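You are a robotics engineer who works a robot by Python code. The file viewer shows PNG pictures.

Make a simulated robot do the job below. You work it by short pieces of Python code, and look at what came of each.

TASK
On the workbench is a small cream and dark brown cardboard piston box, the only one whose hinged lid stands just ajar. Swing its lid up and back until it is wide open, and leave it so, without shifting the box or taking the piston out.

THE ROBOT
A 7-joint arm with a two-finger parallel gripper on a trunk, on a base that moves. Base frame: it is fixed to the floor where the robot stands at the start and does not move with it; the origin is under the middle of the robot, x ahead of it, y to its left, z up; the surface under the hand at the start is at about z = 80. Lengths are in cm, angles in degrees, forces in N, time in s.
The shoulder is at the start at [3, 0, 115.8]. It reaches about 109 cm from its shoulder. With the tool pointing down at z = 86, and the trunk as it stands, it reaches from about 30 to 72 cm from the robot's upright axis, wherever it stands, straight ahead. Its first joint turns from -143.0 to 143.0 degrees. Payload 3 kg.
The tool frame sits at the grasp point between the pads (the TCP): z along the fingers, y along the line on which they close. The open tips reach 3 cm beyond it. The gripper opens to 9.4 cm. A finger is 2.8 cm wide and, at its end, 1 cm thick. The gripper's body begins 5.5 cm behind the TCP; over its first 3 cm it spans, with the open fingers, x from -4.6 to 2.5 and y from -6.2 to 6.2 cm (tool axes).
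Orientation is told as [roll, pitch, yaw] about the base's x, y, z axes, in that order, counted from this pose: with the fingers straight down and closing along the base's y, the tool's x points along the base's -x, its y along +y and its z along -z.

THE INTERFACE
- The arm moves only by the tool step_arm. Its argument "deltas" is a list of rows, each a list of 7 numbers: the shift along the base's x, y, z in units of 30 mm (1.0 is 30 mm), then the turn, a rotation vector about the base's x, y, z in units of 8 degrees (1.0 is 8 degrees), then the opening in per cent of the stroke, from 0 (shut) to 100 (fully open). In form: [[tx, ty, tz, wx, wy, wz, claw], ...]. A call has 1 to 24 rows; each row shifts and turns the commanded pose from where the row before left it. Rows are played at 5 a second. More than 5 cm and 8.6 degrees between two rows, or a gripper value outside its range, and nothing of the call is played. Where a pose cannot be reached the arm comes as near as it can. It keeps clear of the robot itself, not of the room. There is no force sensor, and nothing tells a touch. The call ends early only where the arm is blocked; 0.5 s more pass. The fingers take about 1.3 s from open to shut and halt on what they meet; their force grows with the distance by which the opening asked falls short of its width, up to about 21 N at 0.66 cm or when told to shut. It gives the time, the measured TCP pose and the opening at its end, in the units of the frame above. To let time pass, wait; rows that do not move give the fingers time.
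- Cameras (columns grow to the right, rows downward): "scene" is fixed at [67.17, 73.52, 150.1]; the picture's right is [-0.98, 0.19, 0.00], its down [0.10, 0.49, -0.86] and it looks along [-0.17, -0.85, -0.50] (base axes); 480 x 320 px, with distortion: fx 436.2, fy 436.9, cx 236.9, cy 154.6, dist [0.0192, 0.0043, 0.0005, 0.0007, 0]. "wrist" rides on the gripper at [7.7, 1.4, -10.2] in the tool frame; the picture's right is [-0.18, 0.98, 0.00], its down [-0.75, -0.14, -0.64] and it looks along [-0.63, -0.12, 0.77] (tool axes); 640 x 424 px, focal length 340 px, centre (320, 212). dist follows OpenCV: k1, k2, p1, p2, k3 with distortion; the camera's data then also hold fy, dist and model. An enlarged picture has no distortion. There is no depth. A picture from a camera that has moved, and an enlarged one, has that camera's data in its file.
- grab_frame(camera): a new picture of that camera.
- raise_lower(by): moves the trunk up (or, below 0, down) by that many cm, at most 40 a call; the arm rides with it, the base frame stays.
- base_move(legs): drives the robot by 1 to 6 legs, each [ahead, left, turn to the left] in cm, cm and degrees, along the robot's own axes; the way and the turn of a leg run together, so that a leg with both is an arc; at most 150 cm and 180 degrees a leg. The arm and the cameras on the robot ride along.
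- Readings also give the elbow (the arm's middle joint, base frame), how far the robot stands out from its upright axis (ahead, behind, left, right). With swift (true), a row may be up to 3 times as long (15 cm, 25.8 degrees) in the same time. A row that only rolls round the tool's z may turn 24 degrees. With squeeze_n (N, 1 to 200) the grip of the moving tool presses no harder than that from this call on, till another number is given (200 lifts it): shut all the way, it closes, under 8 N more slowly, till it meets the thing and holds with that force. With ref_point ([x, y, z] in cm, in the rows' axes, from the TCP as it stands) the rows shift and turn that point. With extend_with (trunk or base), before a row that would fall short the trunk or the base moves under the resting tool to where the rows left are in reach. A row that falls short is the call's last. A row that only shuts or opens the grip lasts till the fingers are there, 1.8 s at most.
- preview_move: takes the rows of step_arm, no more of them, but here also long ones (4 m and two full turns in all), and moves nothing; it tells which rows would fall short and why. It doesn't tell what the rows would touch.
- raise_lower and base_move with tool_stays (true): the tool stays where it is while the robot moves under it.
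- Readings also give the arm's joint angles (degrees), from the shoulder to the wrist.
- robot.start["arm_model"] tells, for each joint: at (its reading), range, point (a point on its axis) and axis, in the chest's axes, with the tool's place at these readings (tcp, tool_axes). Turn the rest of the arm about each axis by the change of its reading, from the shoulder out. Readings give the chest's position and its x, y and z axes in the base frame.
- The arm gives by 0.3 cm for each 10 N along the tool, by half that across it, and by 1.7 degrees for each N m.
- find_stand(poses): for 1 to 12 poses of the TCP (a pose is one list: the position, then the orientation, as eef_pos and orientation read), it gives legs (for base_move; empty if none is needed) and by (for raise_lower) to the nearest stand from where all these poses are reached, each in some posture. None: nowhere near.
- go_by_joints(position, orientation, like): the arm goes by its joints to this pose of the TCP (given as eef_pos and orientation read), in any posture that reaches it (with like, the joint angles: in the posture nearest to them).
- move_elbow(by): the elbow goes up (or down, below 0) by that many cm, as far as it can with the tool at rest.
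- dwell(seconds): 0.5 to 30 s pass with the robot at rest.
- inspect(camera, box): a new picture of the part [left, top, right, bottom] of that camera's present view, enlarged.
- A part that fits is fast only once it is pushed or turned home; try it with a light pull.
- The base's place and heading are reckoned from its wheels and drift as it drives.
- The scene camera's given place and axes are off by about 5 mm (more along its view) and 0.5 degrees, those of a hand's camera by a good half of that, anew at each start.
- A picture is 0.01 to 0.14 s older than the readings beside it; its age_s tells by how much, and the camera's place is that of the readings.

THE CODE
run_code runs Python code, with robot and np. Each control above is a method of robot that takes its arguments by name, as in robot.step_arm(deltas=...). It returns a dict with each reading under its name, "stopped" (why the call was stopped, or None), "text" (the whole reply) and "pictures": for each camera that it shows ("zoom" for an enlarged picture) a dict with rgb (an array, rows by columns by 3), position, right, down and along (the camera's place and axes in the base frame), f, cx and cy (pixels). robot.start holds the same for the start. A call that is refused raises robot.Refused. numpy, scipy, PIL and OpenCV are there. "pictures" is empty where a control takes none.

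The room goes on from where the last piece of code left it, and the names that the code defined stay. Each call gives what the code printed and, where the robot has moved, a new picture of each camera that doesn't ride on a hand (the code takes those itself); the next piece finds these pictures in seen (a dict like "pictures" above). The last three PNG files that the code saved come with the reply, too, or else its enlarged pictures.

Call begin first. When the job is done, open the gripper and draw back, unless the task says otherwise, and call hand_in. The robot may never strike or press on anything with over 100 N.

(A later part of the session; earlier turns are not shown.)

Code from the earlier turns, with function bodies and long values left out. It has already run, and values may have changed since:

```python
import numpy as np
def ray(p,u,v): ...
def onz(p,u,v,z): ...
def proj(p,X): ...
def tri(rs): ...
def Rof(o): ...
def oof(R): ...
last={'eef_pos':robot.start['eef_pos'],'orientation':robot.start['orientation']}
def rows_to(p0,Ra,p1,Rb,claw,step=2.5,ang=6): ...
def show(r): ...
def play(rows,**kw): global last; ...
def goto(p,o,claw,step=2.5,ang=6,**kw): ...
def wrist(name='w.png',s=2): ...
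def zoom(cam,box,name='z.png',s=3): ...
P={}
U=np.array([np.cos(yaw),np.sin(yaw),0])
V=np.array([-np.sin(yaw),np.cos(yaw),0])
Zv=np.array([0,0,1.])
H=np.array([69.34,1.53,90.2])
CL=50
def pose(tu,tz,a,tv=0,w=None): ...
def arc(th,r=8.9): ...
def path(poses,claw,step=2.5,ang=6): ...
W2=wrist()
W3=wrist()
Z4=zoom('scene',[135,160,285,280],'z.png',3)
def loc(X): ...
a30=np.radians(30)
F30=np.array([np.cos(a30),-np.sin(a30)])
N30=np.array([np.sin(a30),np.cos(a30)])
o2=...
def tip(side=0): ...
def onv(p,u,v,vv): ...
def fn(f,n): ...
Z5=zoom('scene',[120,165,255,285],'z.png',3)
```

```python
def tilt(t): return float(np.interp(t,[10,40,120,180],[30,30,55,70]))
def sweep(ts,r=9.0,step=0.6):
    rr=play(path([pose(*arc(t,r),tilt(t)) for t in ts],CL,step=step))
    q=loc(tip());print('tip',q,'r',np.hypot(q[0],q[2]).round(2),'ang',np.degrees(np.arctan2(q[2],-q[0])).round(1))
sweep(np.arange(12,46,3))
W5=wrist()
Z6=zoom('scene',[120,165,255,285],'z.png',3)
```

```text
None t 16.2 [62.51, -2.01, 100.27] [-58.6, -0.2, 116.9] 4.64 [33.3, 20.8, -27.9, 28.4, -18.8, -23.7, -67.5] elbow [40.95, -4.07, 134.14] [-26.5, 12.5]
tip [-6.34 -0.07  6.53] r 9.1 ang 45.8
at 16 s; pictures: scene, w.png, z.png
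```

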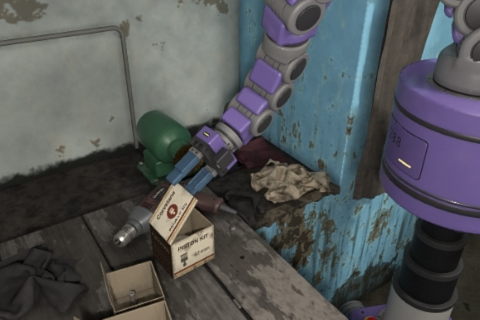

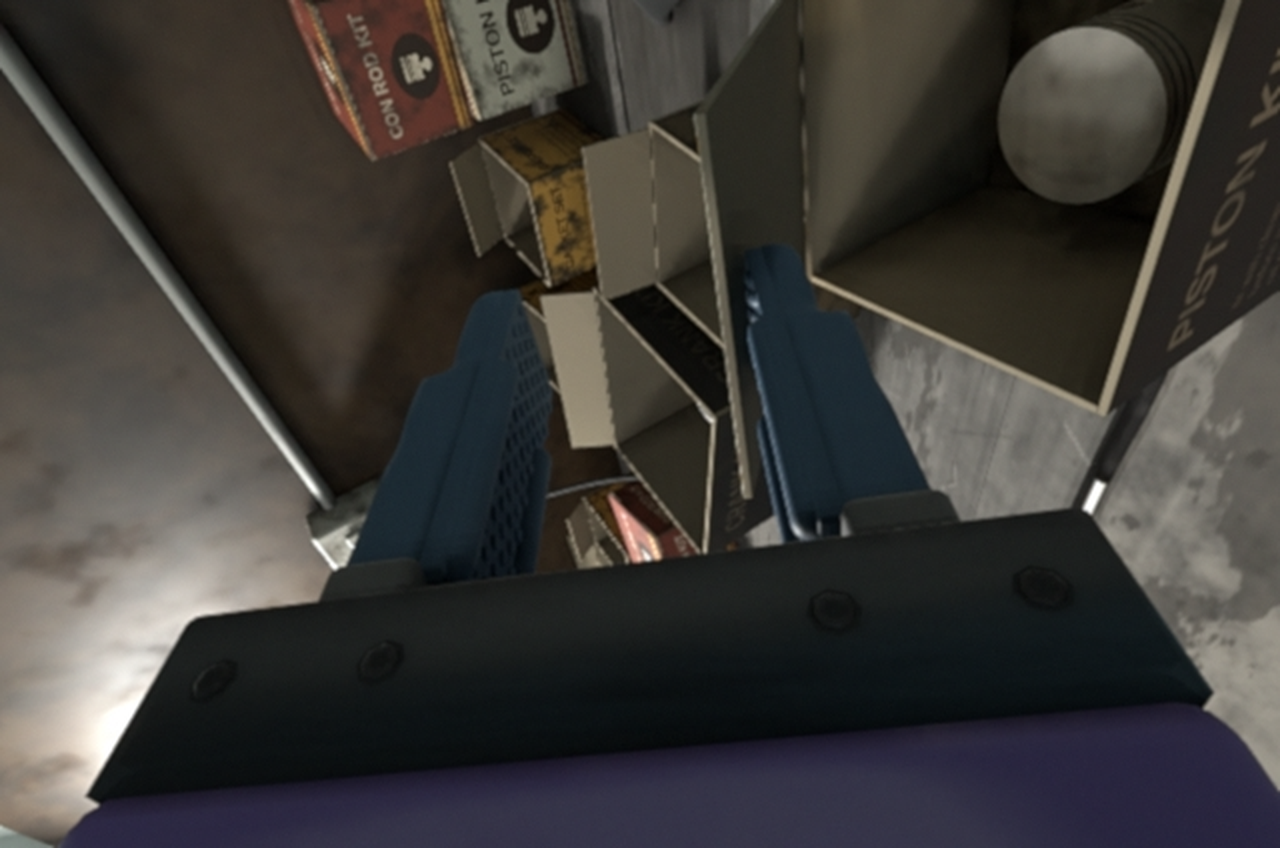

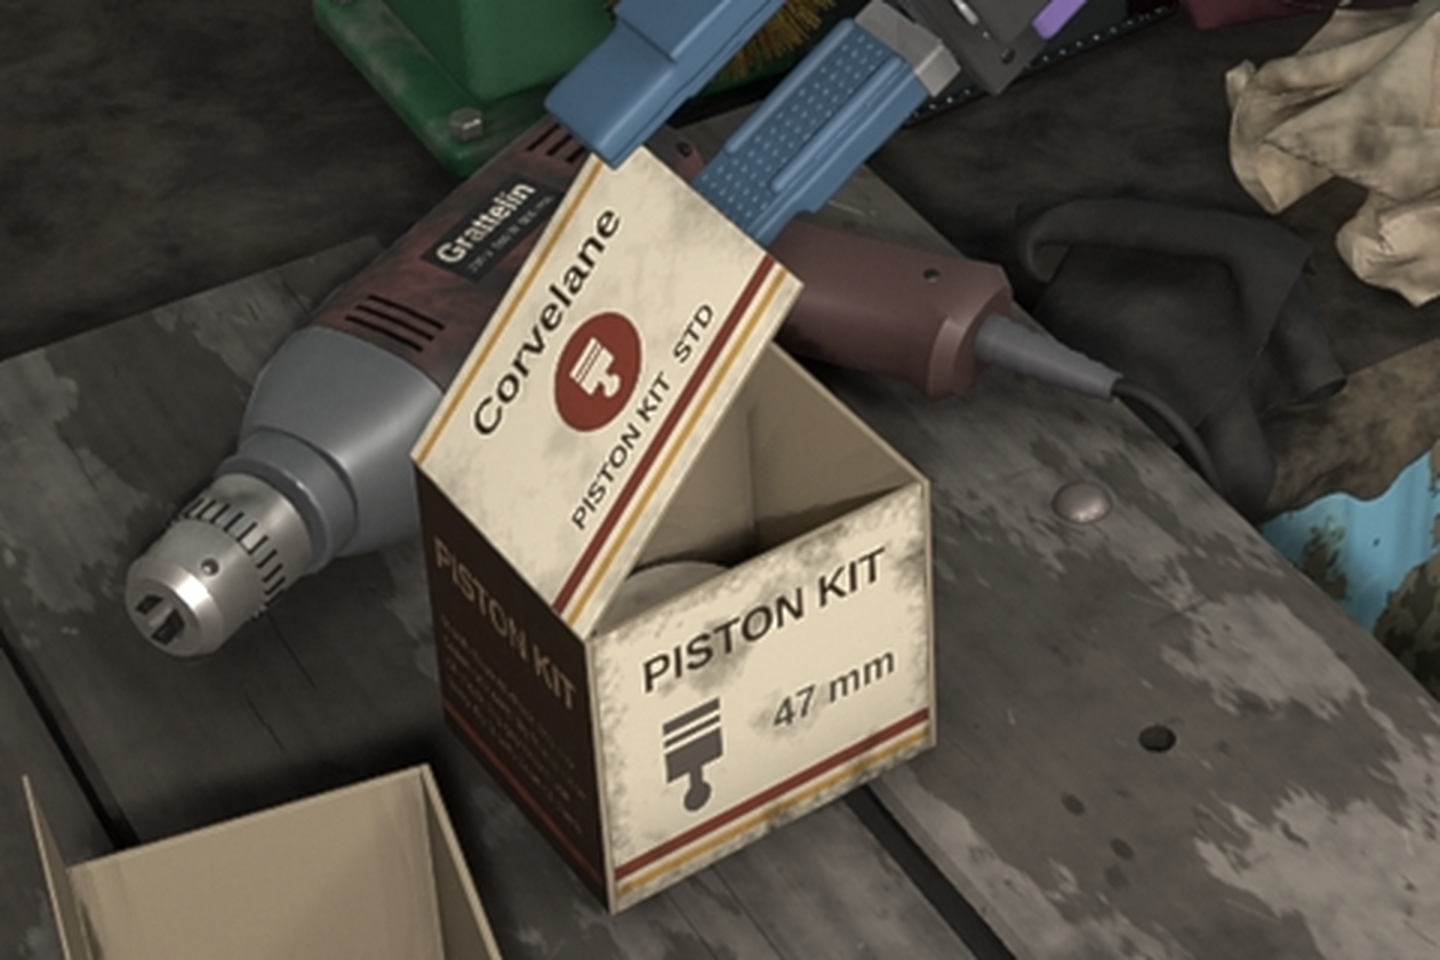

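```python
sweep(np.arange(48,91,3),r=8.9)
W6=wrist()
Z7=zoom('scene',[120,165,255,285],'z.png',3)
```

```text
None t 19.6 [68.88, 1.42, 102.67] [-44.5, -0.1, 116.9] 4.64 [28.2, 19.7, -23.8, 23.2, -42.0, -12.4, -46.3] elbow [43.59, -1.71, 139.37] [-26.5, 12.5]
tip [-0.01  0.12  8.7 ] r 8.7 ang 89.9
at 20 s; pictures: scene, w.png, z.png
```

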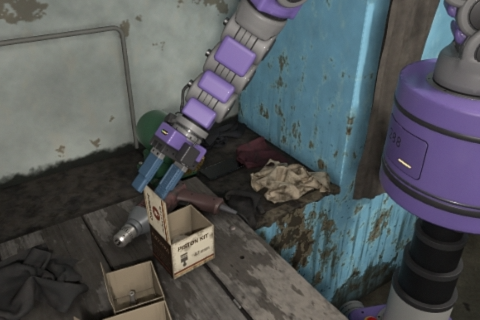

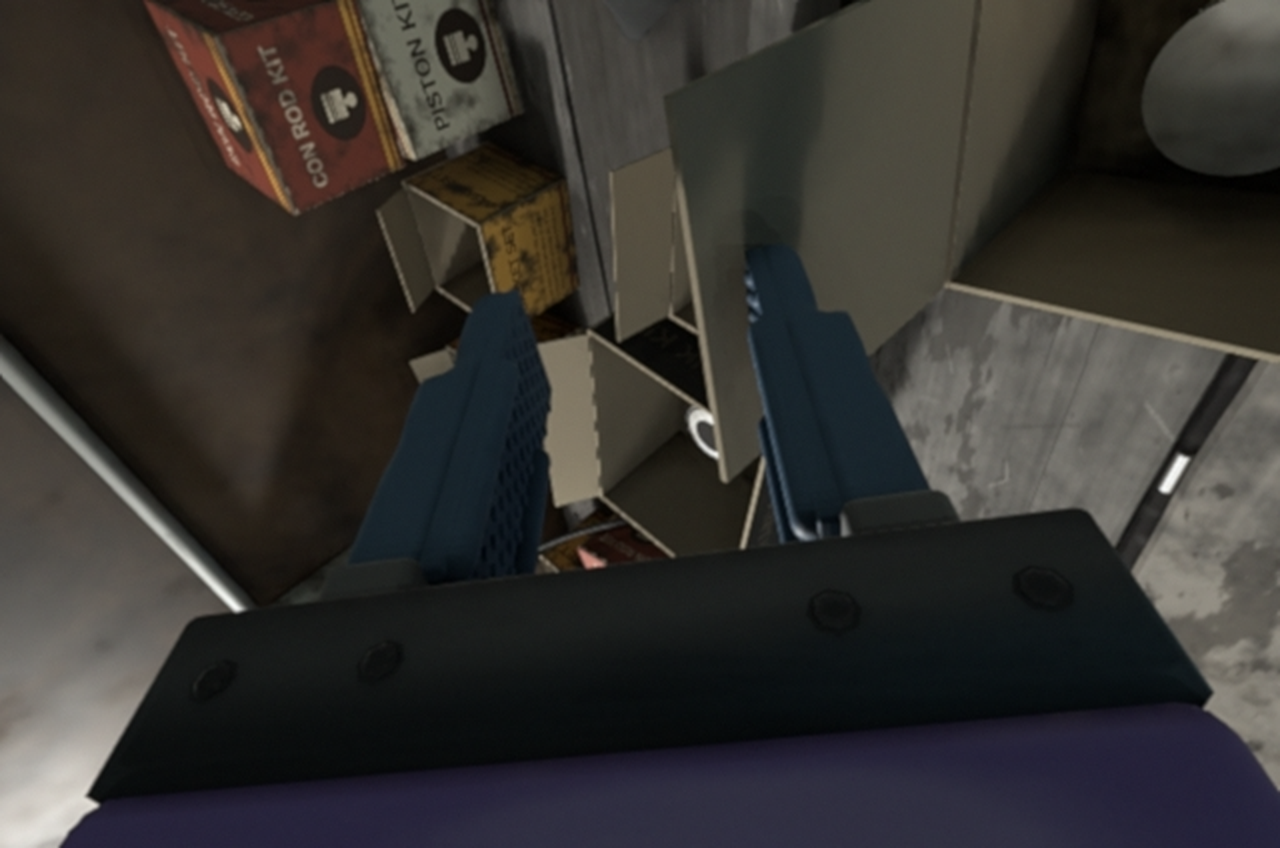

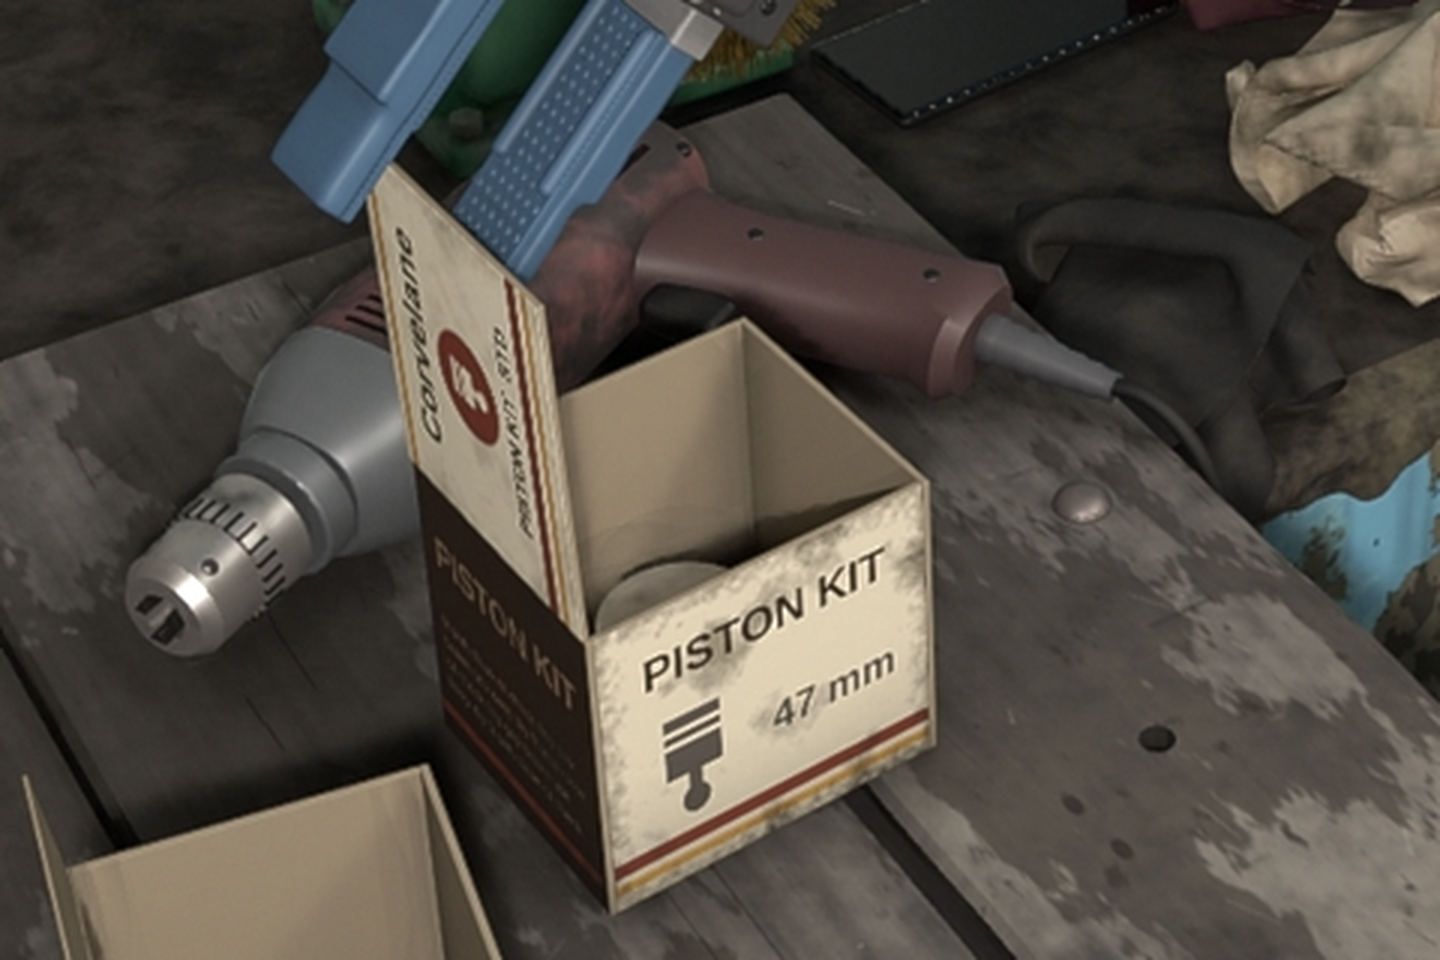

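```python
import cv2
def gray(p): return cv2.cvtColor(p['rgb'],cv2.COLOR_RGB2GRAY).astype(np.float32)
def shift(p,ref=Z5):
    out=[]
    for (x0,y0,x1,y1) in ((255,178,305,215),(215,232,250,275)):
        t=gray(ref)[y0:y1,x0:x1]; g=gray(p)[y0-15:y1+15,x0-15:x1+15]
        m=cv2.matchTemplate(cv2.resize(g,None,fx=4,fy=4,interpolation=cv2.INTER_CUBIC),cv2.resize(t,None,fx=4,fy=4,interpolation=cv2.INTER_CUBIC),cv2.TM_CCOEFF_NORMED)
        _,mx,_,l=cv2.minMaxLoc(m); out.append((l[0]/4-15,l[1]/4-15,round(mx,2)))
    return out
print(shift(Z6),shift(Z7))
def creep(ts):
    for t in ts:
        sweep([t-2,t],r=8.9)
        z=zoom('scene',[120,165,255,285],'z.png',3); s=shift(z); print(t,s)
        if max(np.hypot(a,b) for a,b,c in s)>0.8: print('BOX MOVED'); break
    return z
Z8=creep([94,98,102,106,110,114])
W7=wrist()
```

```text
[(0.0, 0.0, 1.0), (0.0, 0.0, 1.0)] [(0.0, 0.0, 1.0), (0.0, 0.0, 1.0)]
None t 20.3 [69.67, 1.67, 102.96] [-43.1, 0.0, 116.5] 4.64 [27.2, 19.9, -22.6, 22.6, -46.3, -11.2, -43.0] elbow [43.87, -2.13, 140.19] [-26.5, 12.5]
tip [ 0.71 -0.03  8.98] r 9.01 ang 94.5
94 [(0.0, 0.0, 1.0), (0.0, 0.0, 1.0)]
None t 21.0 [70.21, 1.94, 102.8] [-41.9, 0.3, 116.9] 4.64 [26.4, 20.2, -21.5, 22.0, -51.2, -10.3, -40.2] elbow [44.56, -2.05, 140.05] [-26.5, 12.5]
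tip [ 1.24 -0.05  8.82] r 8.91 ang 98.0
98 [(0.0, 0.0, 1.0), (0.0, 0.0, 1.0)]
None t 21.8 [70.85, 2.31, 102.75] [-40.4, -0.3, 116.9] 4.64 [24.5, 20.6, -19.4, 21.3, -58.7, -9.3, -35.0] elbow [45.24, -2.33, 139.94] [-26.5, 12.5]
tip [1.88 0.04 8.76] r 8.96 ang 102.1
102 [(0.0, 0.0, 1.0), (0.0, 0.0, 1.0)]
None t 22.7 [71.24, 2.52, 102.45] [-39.2, 0.1, 116.8] 4.64 [23.2, 21.0, -18.1, 20.8, -63.4, -8.5, -31.8] elbow [45.36, -2.01, 140.16] [-26.5, 12.5]
tip [2.24 0.02 8.46] r 8.75 ang 104.8
106 [(0.0, 0.0, 1.0), (0.0, 0.0, 1.0)]
None t 23.6 [72.33, 3.0, 102.36] [-38.1, -0.1, 116.6] 4.64 [20.5, 21.5, -15.7, 20.1, -72.0, -7.6, -25.5] elbow [46.47, -2.24, 139.96] [-26.0, 13.0]
tip [ 3.36 -0.03  8.37] r 9.02 ang 111.9
110 [(0.0, 0.0, 1.0), (0.0, 0.0, 1.0)]
None t 24.6 [72.57, 3.22, 102.32] [-37.1, 0.0, 116.9] 4.64 [18.9, 21.7, -14.4, 19.8, -77.8, -7.1, -21.4] elbow [46.7, -2.35, 139.98] [-26.8, 12.2]
tip [3.6  0.05 8.33] r 9.07 ang 113.4
114 [(0.0, 0.0, 1.0), (0.0, 0.0, 1.0)]
at 25 s; pictures: scene, z.png, w.png
```

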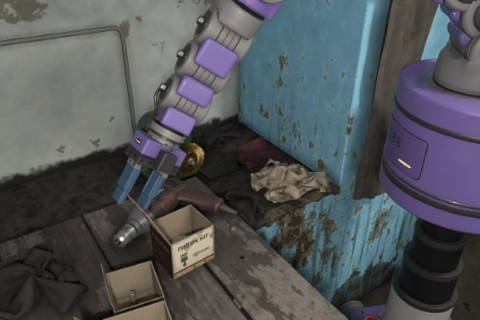

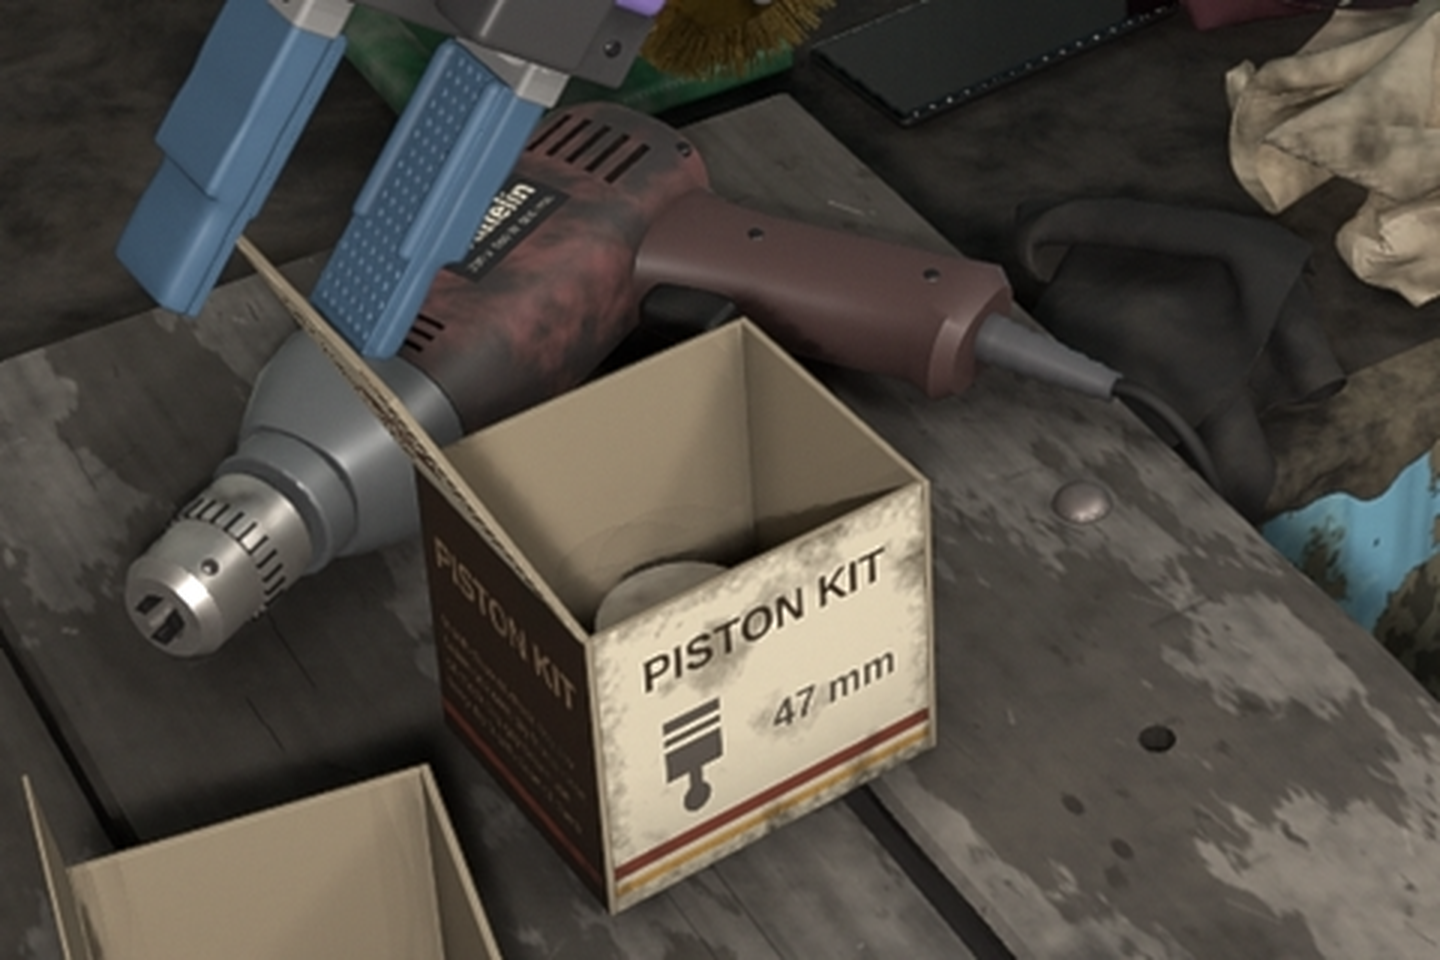

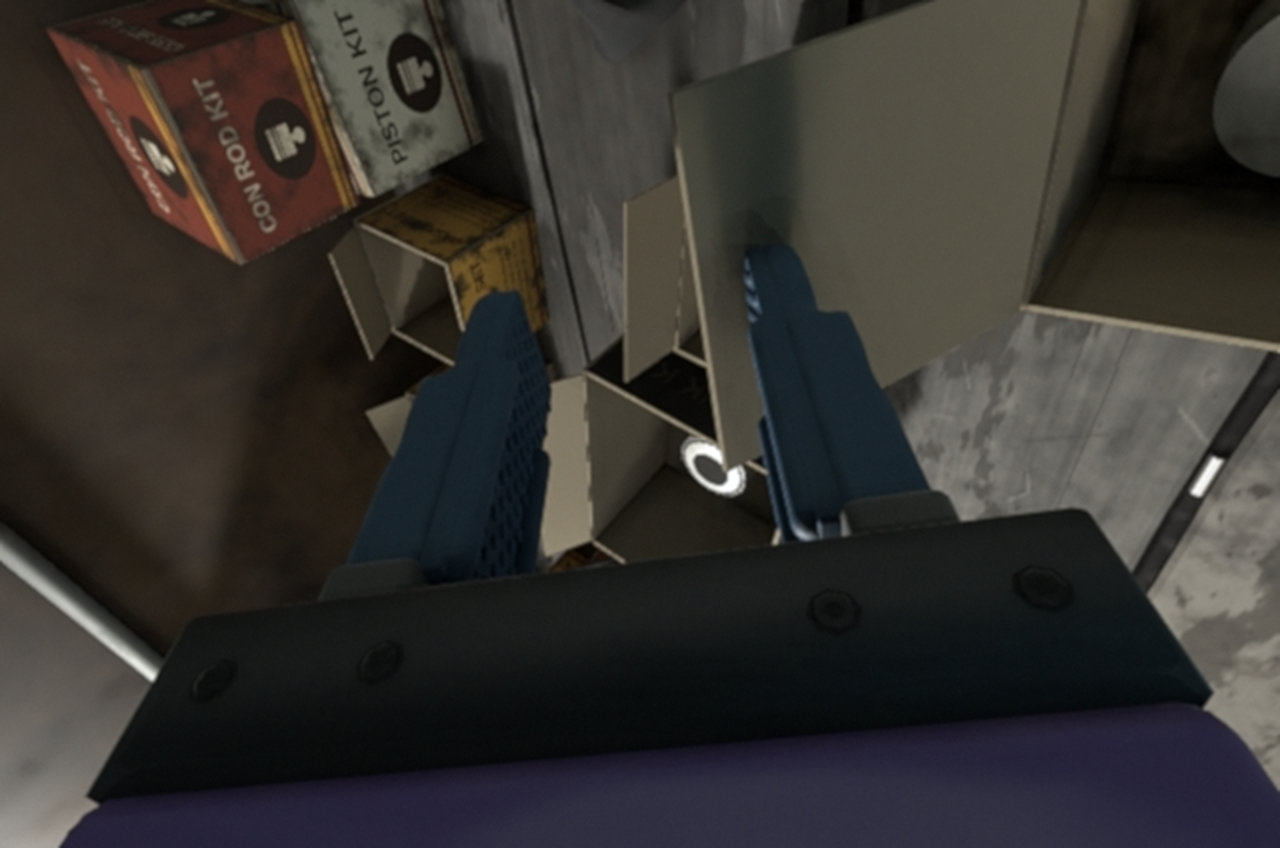

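```python
def tilt(t): return float(np.interp(t,[10,40,114,180],[30,30,53,58]))
cur=114
def creep(ts,r=8.9):
    global cur
    for t in ts:
        p0,Ra=pose(*arc(cur,r),tilt(cur));p1,Rb=pose(*arc(t,r),tilt(t))
        play(rows_to(p0,Ra,p1,Rb,CL,step=0.25));cur=t
        q=loc(tip())
        z=zoom('scene',[120,165,255,285],'z.png',3); s=shift(z); print(t,'tip',q,np.hypot(q[0],q[2]).round(2),np.degrees(np.arctan2(q[2],-q[0])).round(1),s)
        if max(np.hypot(a,b) for a,b,c in s)>0.6: print('BOX MOVED'); break
    return z
Z9=creep([117,120,123,126,129,132,135])
W8=wrist()
```

```text
None t 26.1 [72.93, 3.28, 102.06] [-36.9, 0.2, 116.8] 4.64 [18.4, 21.9, -13.8, 19.5, -80.3, -6.9, -19.7] elbow [47.07, -2.33, 139.47] [-26.8, 12.2]
117 tip [ 3.94 -0.07  8.07] 8.98 116.0 [(0.0, 0.0, 1.0), (0.0, 0.0, 1.0)]
None t 26.9 [73.27, 3.62, 101.85] [-36.4, -0.3, 117.0] 4.64 [16.9, 22.3, -12.5, 19.1, -85.8, -6.7, -15.6] elbow [47.29, -2.22, 139.06] [-26.8, 12.2]
120 tip [4.36 0.11 7.86] 8.99 119.0 [(0.0, 0.0, 1.0), (0.0, 0.0, 1.0)]
None t 27.5 [73.69, 3.67, 101.62] [-36.4, -0.2, 117.0] 4.64 [16.4, 22.6, -12.0, 18.7, -88.3, -6.5, -13.6] elbow [47.57, -2.19, 139.19] [-26.8, 12.2]
123 tip [ 4.76 -0.04  7.63] 8.99 122.0 [(0.0, 0.0, 1.0), (0.0, 0.0, 1.0)]
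None t 28.2 [74.02, 3.94, 101.28] [-36.0, 0.1, 117.1] 4.64 [15.7, 22.9, -11.5, 18.4, -91.3, -6.3, -11.2] elbow [47.91, -2.02, 138.43] [-26.8, 12.2]
126 tip [5.15 0.03 7.29] 8.93 125.2 [(0.0, 0.0, 1.0), (0.0, 0.0, 1.0)]
None t 28.9 [74.24, 4.14, 101.19] [-36.0, 0.1, 117.1] 4.64 [15.3, 23.1, -11.2, 18.2, -92.9, -6.2, -9.8] elbow [48.44, -1.94, 138.44] [-26.8, 12.2]
129 tip [5.44 0.11 7.2 ] 9.02 127.1 [(0.0, 0.0, 1.0), (0.0, 0.0, 1.0)]
None t 29.8 [74.6, 4.22, 100.88] [-35.5, 0.0, 117.0] 4.64 [13.8, 23.4, -9.8, 17.8, -99.1, -6.1, -4.8] elbow [48.61, -2.06, 138.29] [-26.8, 12.2]
132 tip [5.76 0.03 6.89] 8.98 129.9 [(0.0, 0.0, 1.0), (0.0, 0.0, 1.0)]
None t 30.6 [74.91, 4.34, 100.47] [-35.5, -0.1, 117.0] 4.64 [13.5, 23.7, -9.5, 17.5, -100.9, -6.1, -3.4] elbow [48.75, -1.98, 137.82] [-26.8, 12.2]
135 tip [6.09 0.   6.48] 8.89 133.2 [(0.0, 0.0, 1.0), (0.0, 0.0, 1.0)]
at 31 s; pictures: scene, z.png, w.png
```

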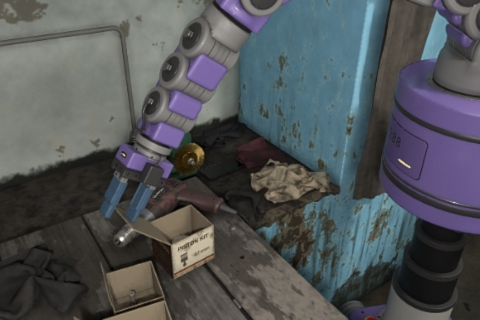

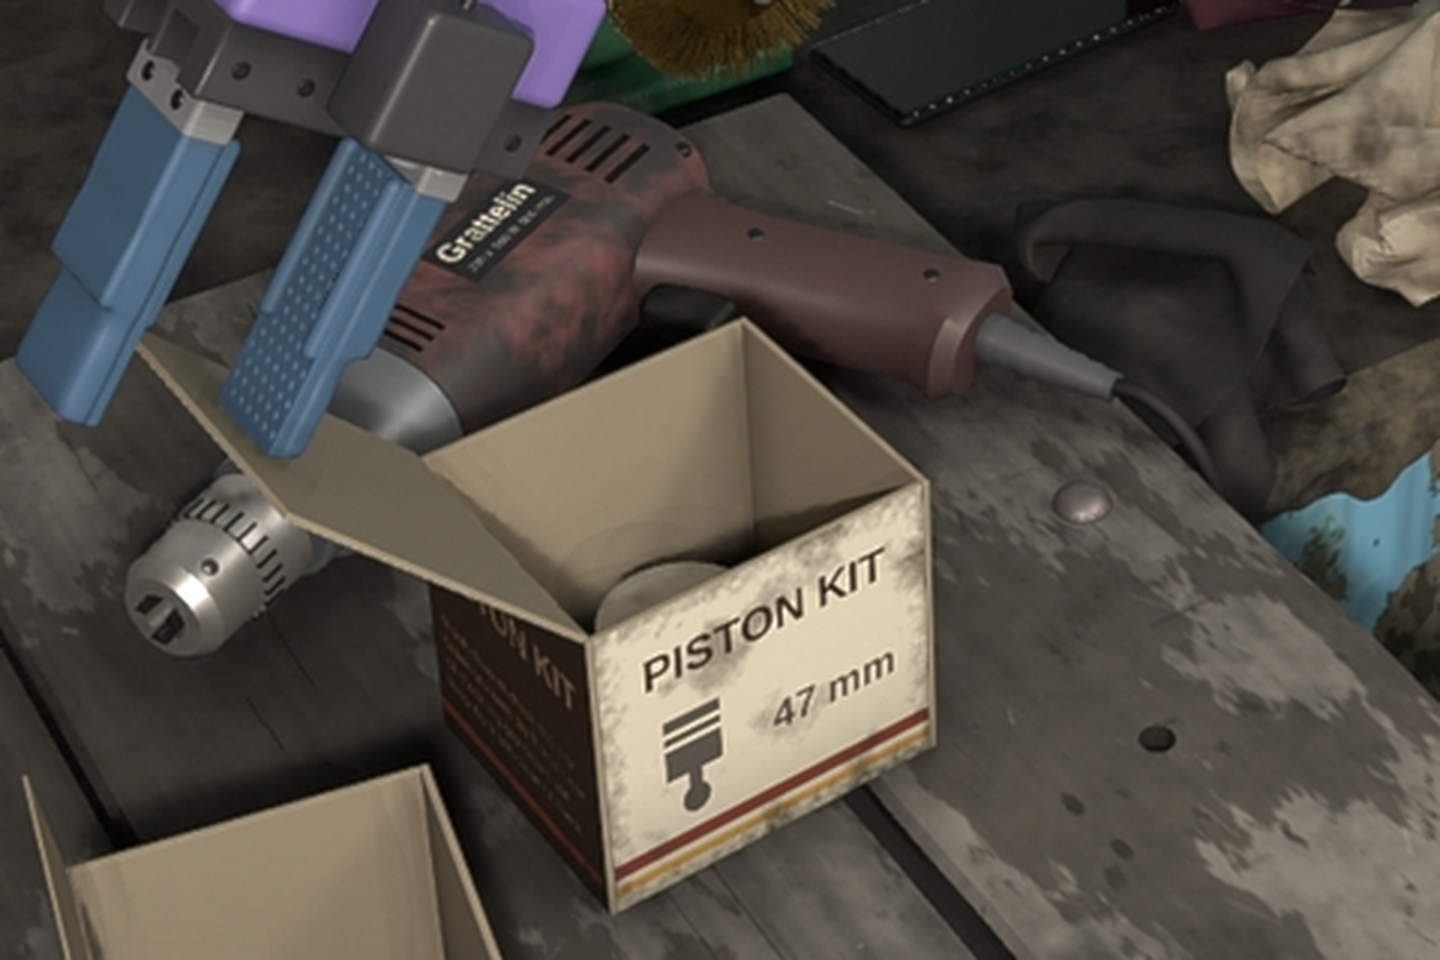

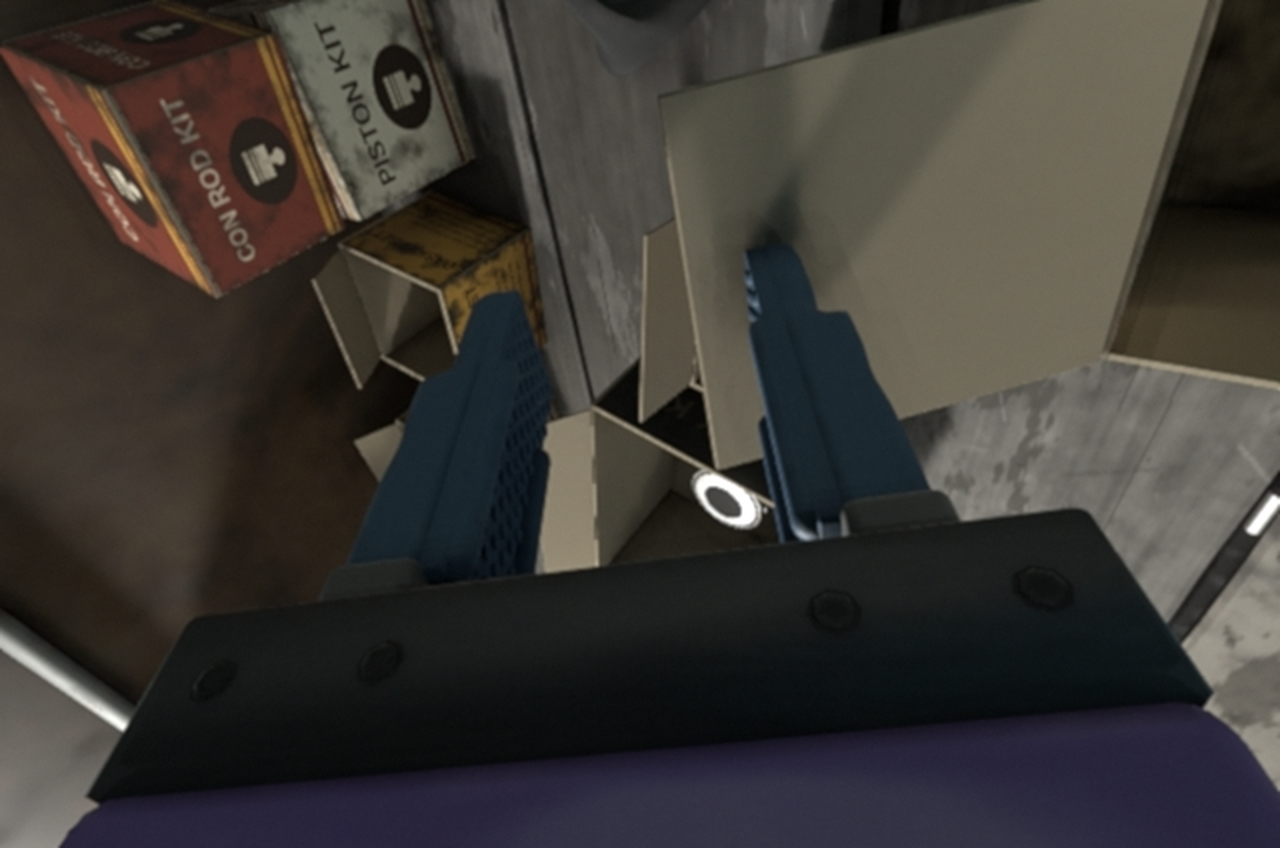

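```python
Z10=creep(list(range(137,156,2)))
W9=wrist()
```

```text
None t 31.1 [75.18, 4.47, 100.27] [-35.5, 0.0, 117.0] 4.64 [13.3, 23.9, -9.4, 17.3, -101.8, -6.0, -2.6] elbow [48.79, -1.74, 137.46] [-26.8, 12.2]
137 tip [ 6.39 -0.01  6.28] 8.96 135.5 [(0.0, 0.0, 1.0), (0.0, 0.0, 1.0)]
None t 32.1 [75.34, 4.77, 100.03] [-35.3, 0.0, 117.0] 4.64 [12.5, 24.1, -9.0, 17.1, -104.7, -5.9, -0.2] elbow [49.15, -1.96, 137.33] [-26.8, 12.2]
139 tip [6.66 0.19 6.04] 8.99 137.8 [(0.0, 0.0, 1.0), (0.0, 0.0, 1.0)]
None t 32.7 [75.61, 4.82, 99.73] [-35.3, 0.0, 117.0] 4.64 [12.2, 24.3, -8.8, 16.9, -105.9, -5.9, 0.7] elbow [48.91, -1.39, 137.01] [-26.8, 12.2]
141 tip [6.92 0.11 5.74] 8.99 140.3 [(0.0, 0.0, 1.0), (0.0, 0.0, 1.0)]
None t 33.5 [75.71, 4.82, 99.71] [-34.7, -0.2, 117.1] 4.64 [11.1, 24.5, -7.7, 16.6, -110.5, -6.0, 4.5] elbow [49.13, -1.99, 136.71] [-26.8, 12.2]
143 tip [6.97 0.08 5.72] 9.02 140.6 [(0.0, 0.0, 1.0), (0.0, 0.0, 1.0)]
None t 34.1 [76.07, 4.97, 99.32] [-34.7, -0.2, 117.1] 4.64 [10.8, 24.7, -7.5, 16.3, -112.0, -6.0, 5.9] elbow [49.45, -1.9, 136.35] [-26.8, 12.2]
145 tip [7.36 0.05 5.33] 9.09 144.1 [(0.0, 0.0, 1.0), (0.0, 0.0, 1.0)]
None t 35.1 [76.2, 4.88, 99.02] [-34.7, -0.2, 117.2] 4.64 [10.6, 25.0, -7.3, 16.1, -113.3, -6.0, 6.7] elbow [49.81, -2.01, 136.05] [-26.8, 12.2]
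147 tip [ 7.43 -0.09  5.03] 8.97 145.9 [(0.0, 0.0, 1.0), (0.0, 0.0, 1.0)]
None t 35.9 [76.28, 5.14, 98.89] [-34.3, 0.0, 117.2] 4.64 [9.7, 25.1, -6.7, 15.9, -116.4, -5.9, 9.4] elbow [49.63, -1.7, 135.92] [-26.8, 12.2]
149 tip [7.6  0.09 4.9 ] 9.04 147.2 [(0.0, 0.0, 1.0), (0.0, 0.0, 1.0)]
None t 36.6 [76.41, 5.22, 98.54] [-34.2, 0.1, 117.2] 4.64 [9.4, 25.3, -6.6, 15.7, -117.2, -5.9, 10.1] elbow [49.95, -1.46, 135.66] [-26.8, 12.2]
151 tip [7.74 0.1  4.55] 8.98 149.6 [(0.0, 0.0, 1.0), (0.0, 0.0, 1.0)]
None t 37.4 [76.47, 5.35, 98.21] [-34.3, 0.1, 117.2] 4.64 [9.4, 25.5, -6.6, 15.6, -117.3, -5.8, 10.3] elbow [49.78, -1.44, 134.82] [-26.8, 12.2]
153 tip [7.86 0.19 4.22] 8.92 151.8 [(-0.75, -0.25, 0.99), (-0.5, 0.0, 1.0)]
BOX MOVED
at 37 s; pictures: scene, z.png, w.png
```

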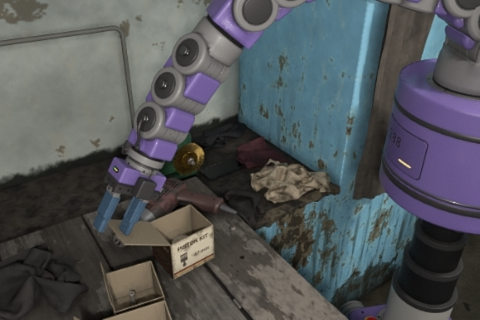

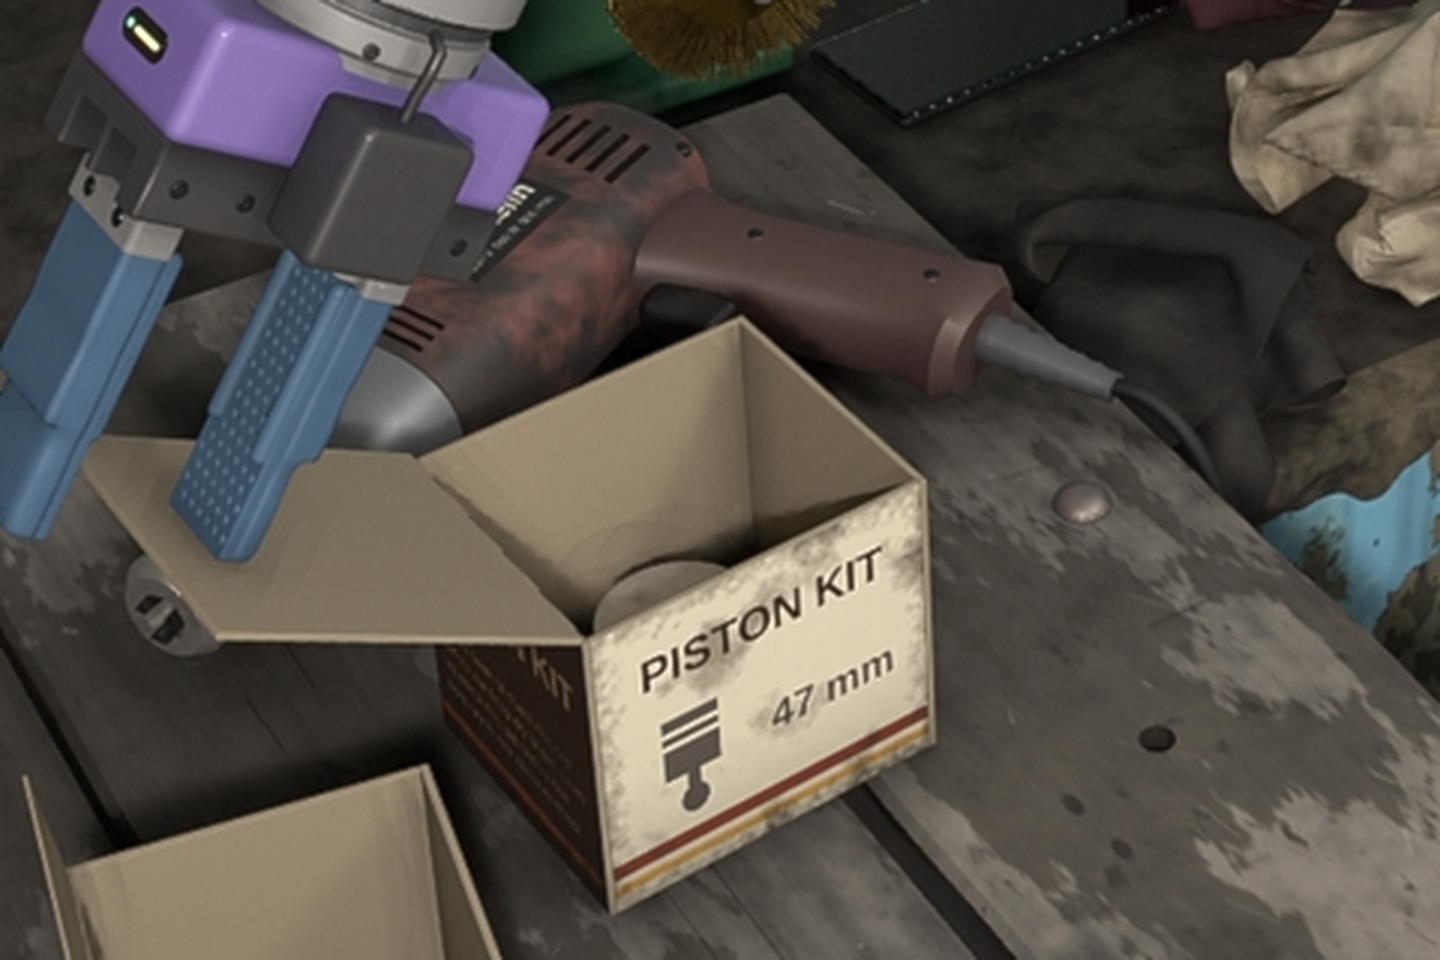

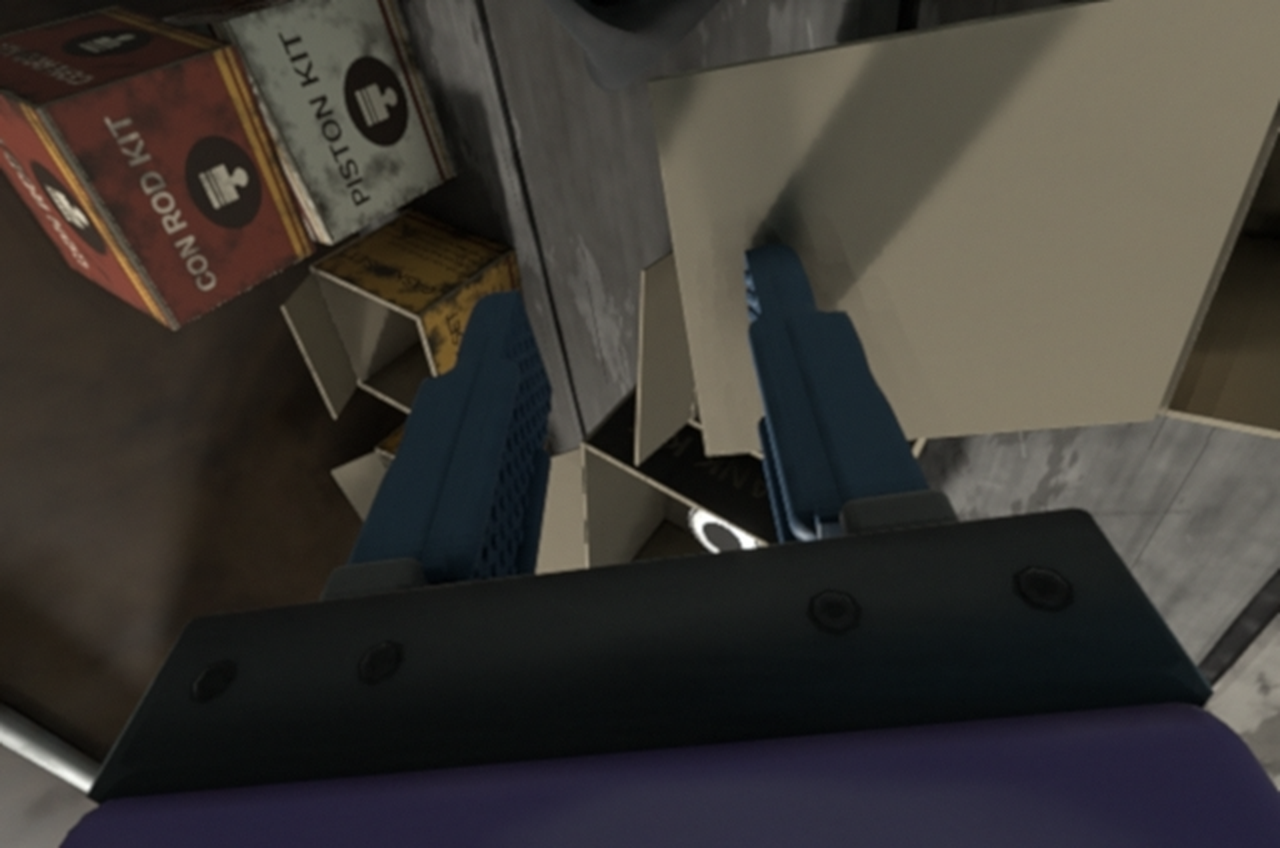

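```python
rows=[]
ts=[153,150,147,144,141,138,135]
for a,b in zip(ts,ts[1:]):
    rows+=rows_to(*pose(*arc(a,8.9),tilt(a)),*pose(*arc(b,8.9),tilt(b)),CL,step=0.25)
play(rows)
last=robot.dwell(seconds=2)
Z11=zoom('scene',[120,165,255,285],'z.png',3);print(shift(Z11))
W10=wrist()
```

```text
None t 40.2 [74.89, 4.54, 100.52] [-35.4, 0.1, 116.9] 4.65 [12.5, 23.6, -8.9, 17.6, -101.0, -6.0, -4.0] elbow [48.58, -1.93, 137.89] [-26.8, 12.2]
[(-0.25, 0.5, 0.99), (-0.5, 0.25, 0.99)]
at 42 s; pictures: scene, z.png, w.png
```

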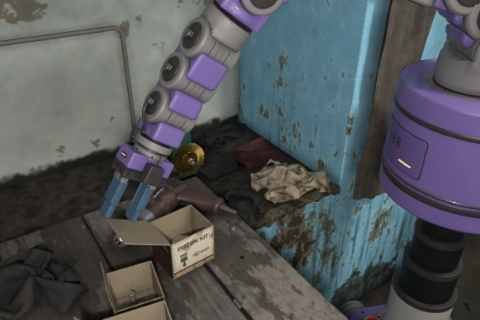

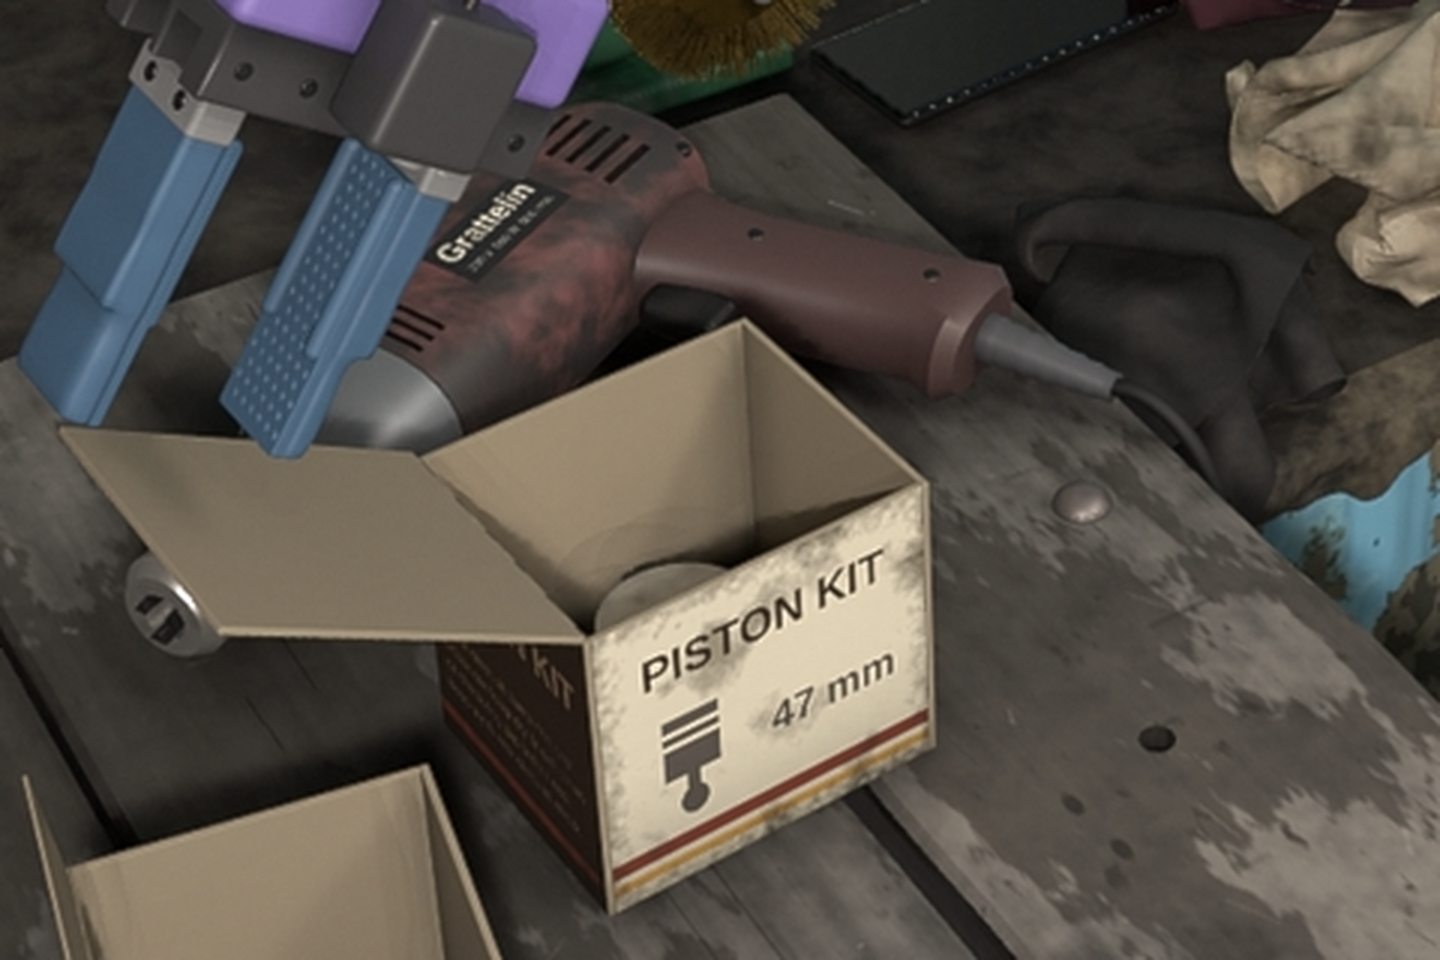

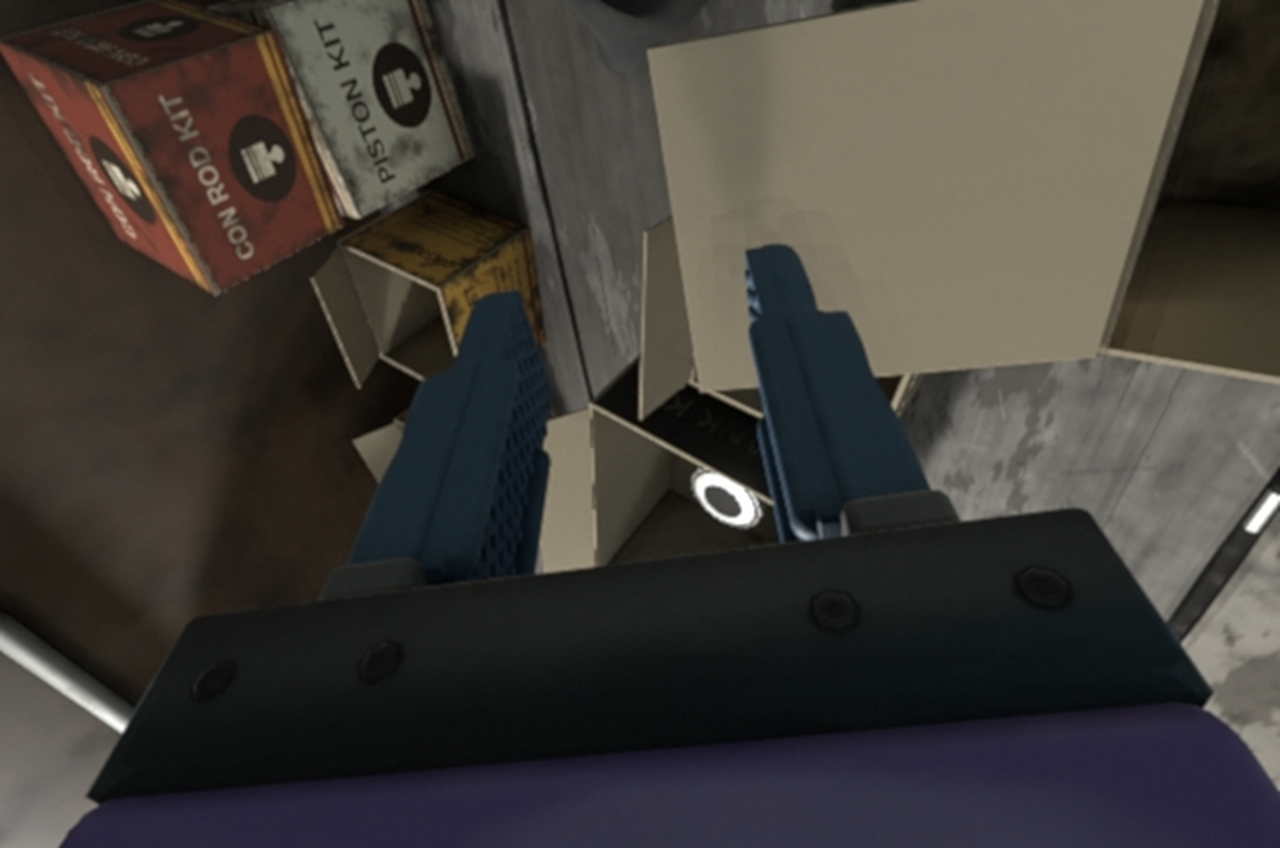

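```python
R=Rof(last['orientation']);p=np.array(last['eef_pos'])
p1=p-5*R[:,2]+np.array([0,0,5]); p2=np.array([60,-2,116.])
rows=rows_to(p,R,p1,R,CL,step=1.5)+rows_to(p1,R,p2,R,100,step=2)
pv=robot.preview_move(deltas=rows)['text'];print(pv)
if 'every row' in pv:
    play(rows)
    last=robot.dwell(seconds=8)
    Z12=zoom('scene',[120,165,255,285],'z.png',3);print(shift(Z12))
    W11=wrist()
    for uv,vv in (((219,630),4.55),((60,427),-4.55)):
        errs=[(np.linalg.norm(proj(Z12,H+arc(t,10.45)[0]*U+arc(t,10.45)[1]*Zv+vv*V)*3-np.array(uv)),t) for t in range(90,200)]
        print(min(errs))
```

```text
every row is in reach
None t 45.7 [60.18, -2.25, 115.84] [-35.6, 0.2, 116.9] 9.37 [10.3, 11.3, 3.3, 29.0, -96.4, -5.9, -31.3] elbow [35.99, -8.39, 154.69] [-26.0, 13.0]
[(-0.25, 0.5, 0.99), (-0.5, 0.25, 1.0)]
(np.float64(16.42914556187132), 150)
(np.float64(15.011834906841539), 149)
at 54 s; pictures: scene, z.png, w.png
```

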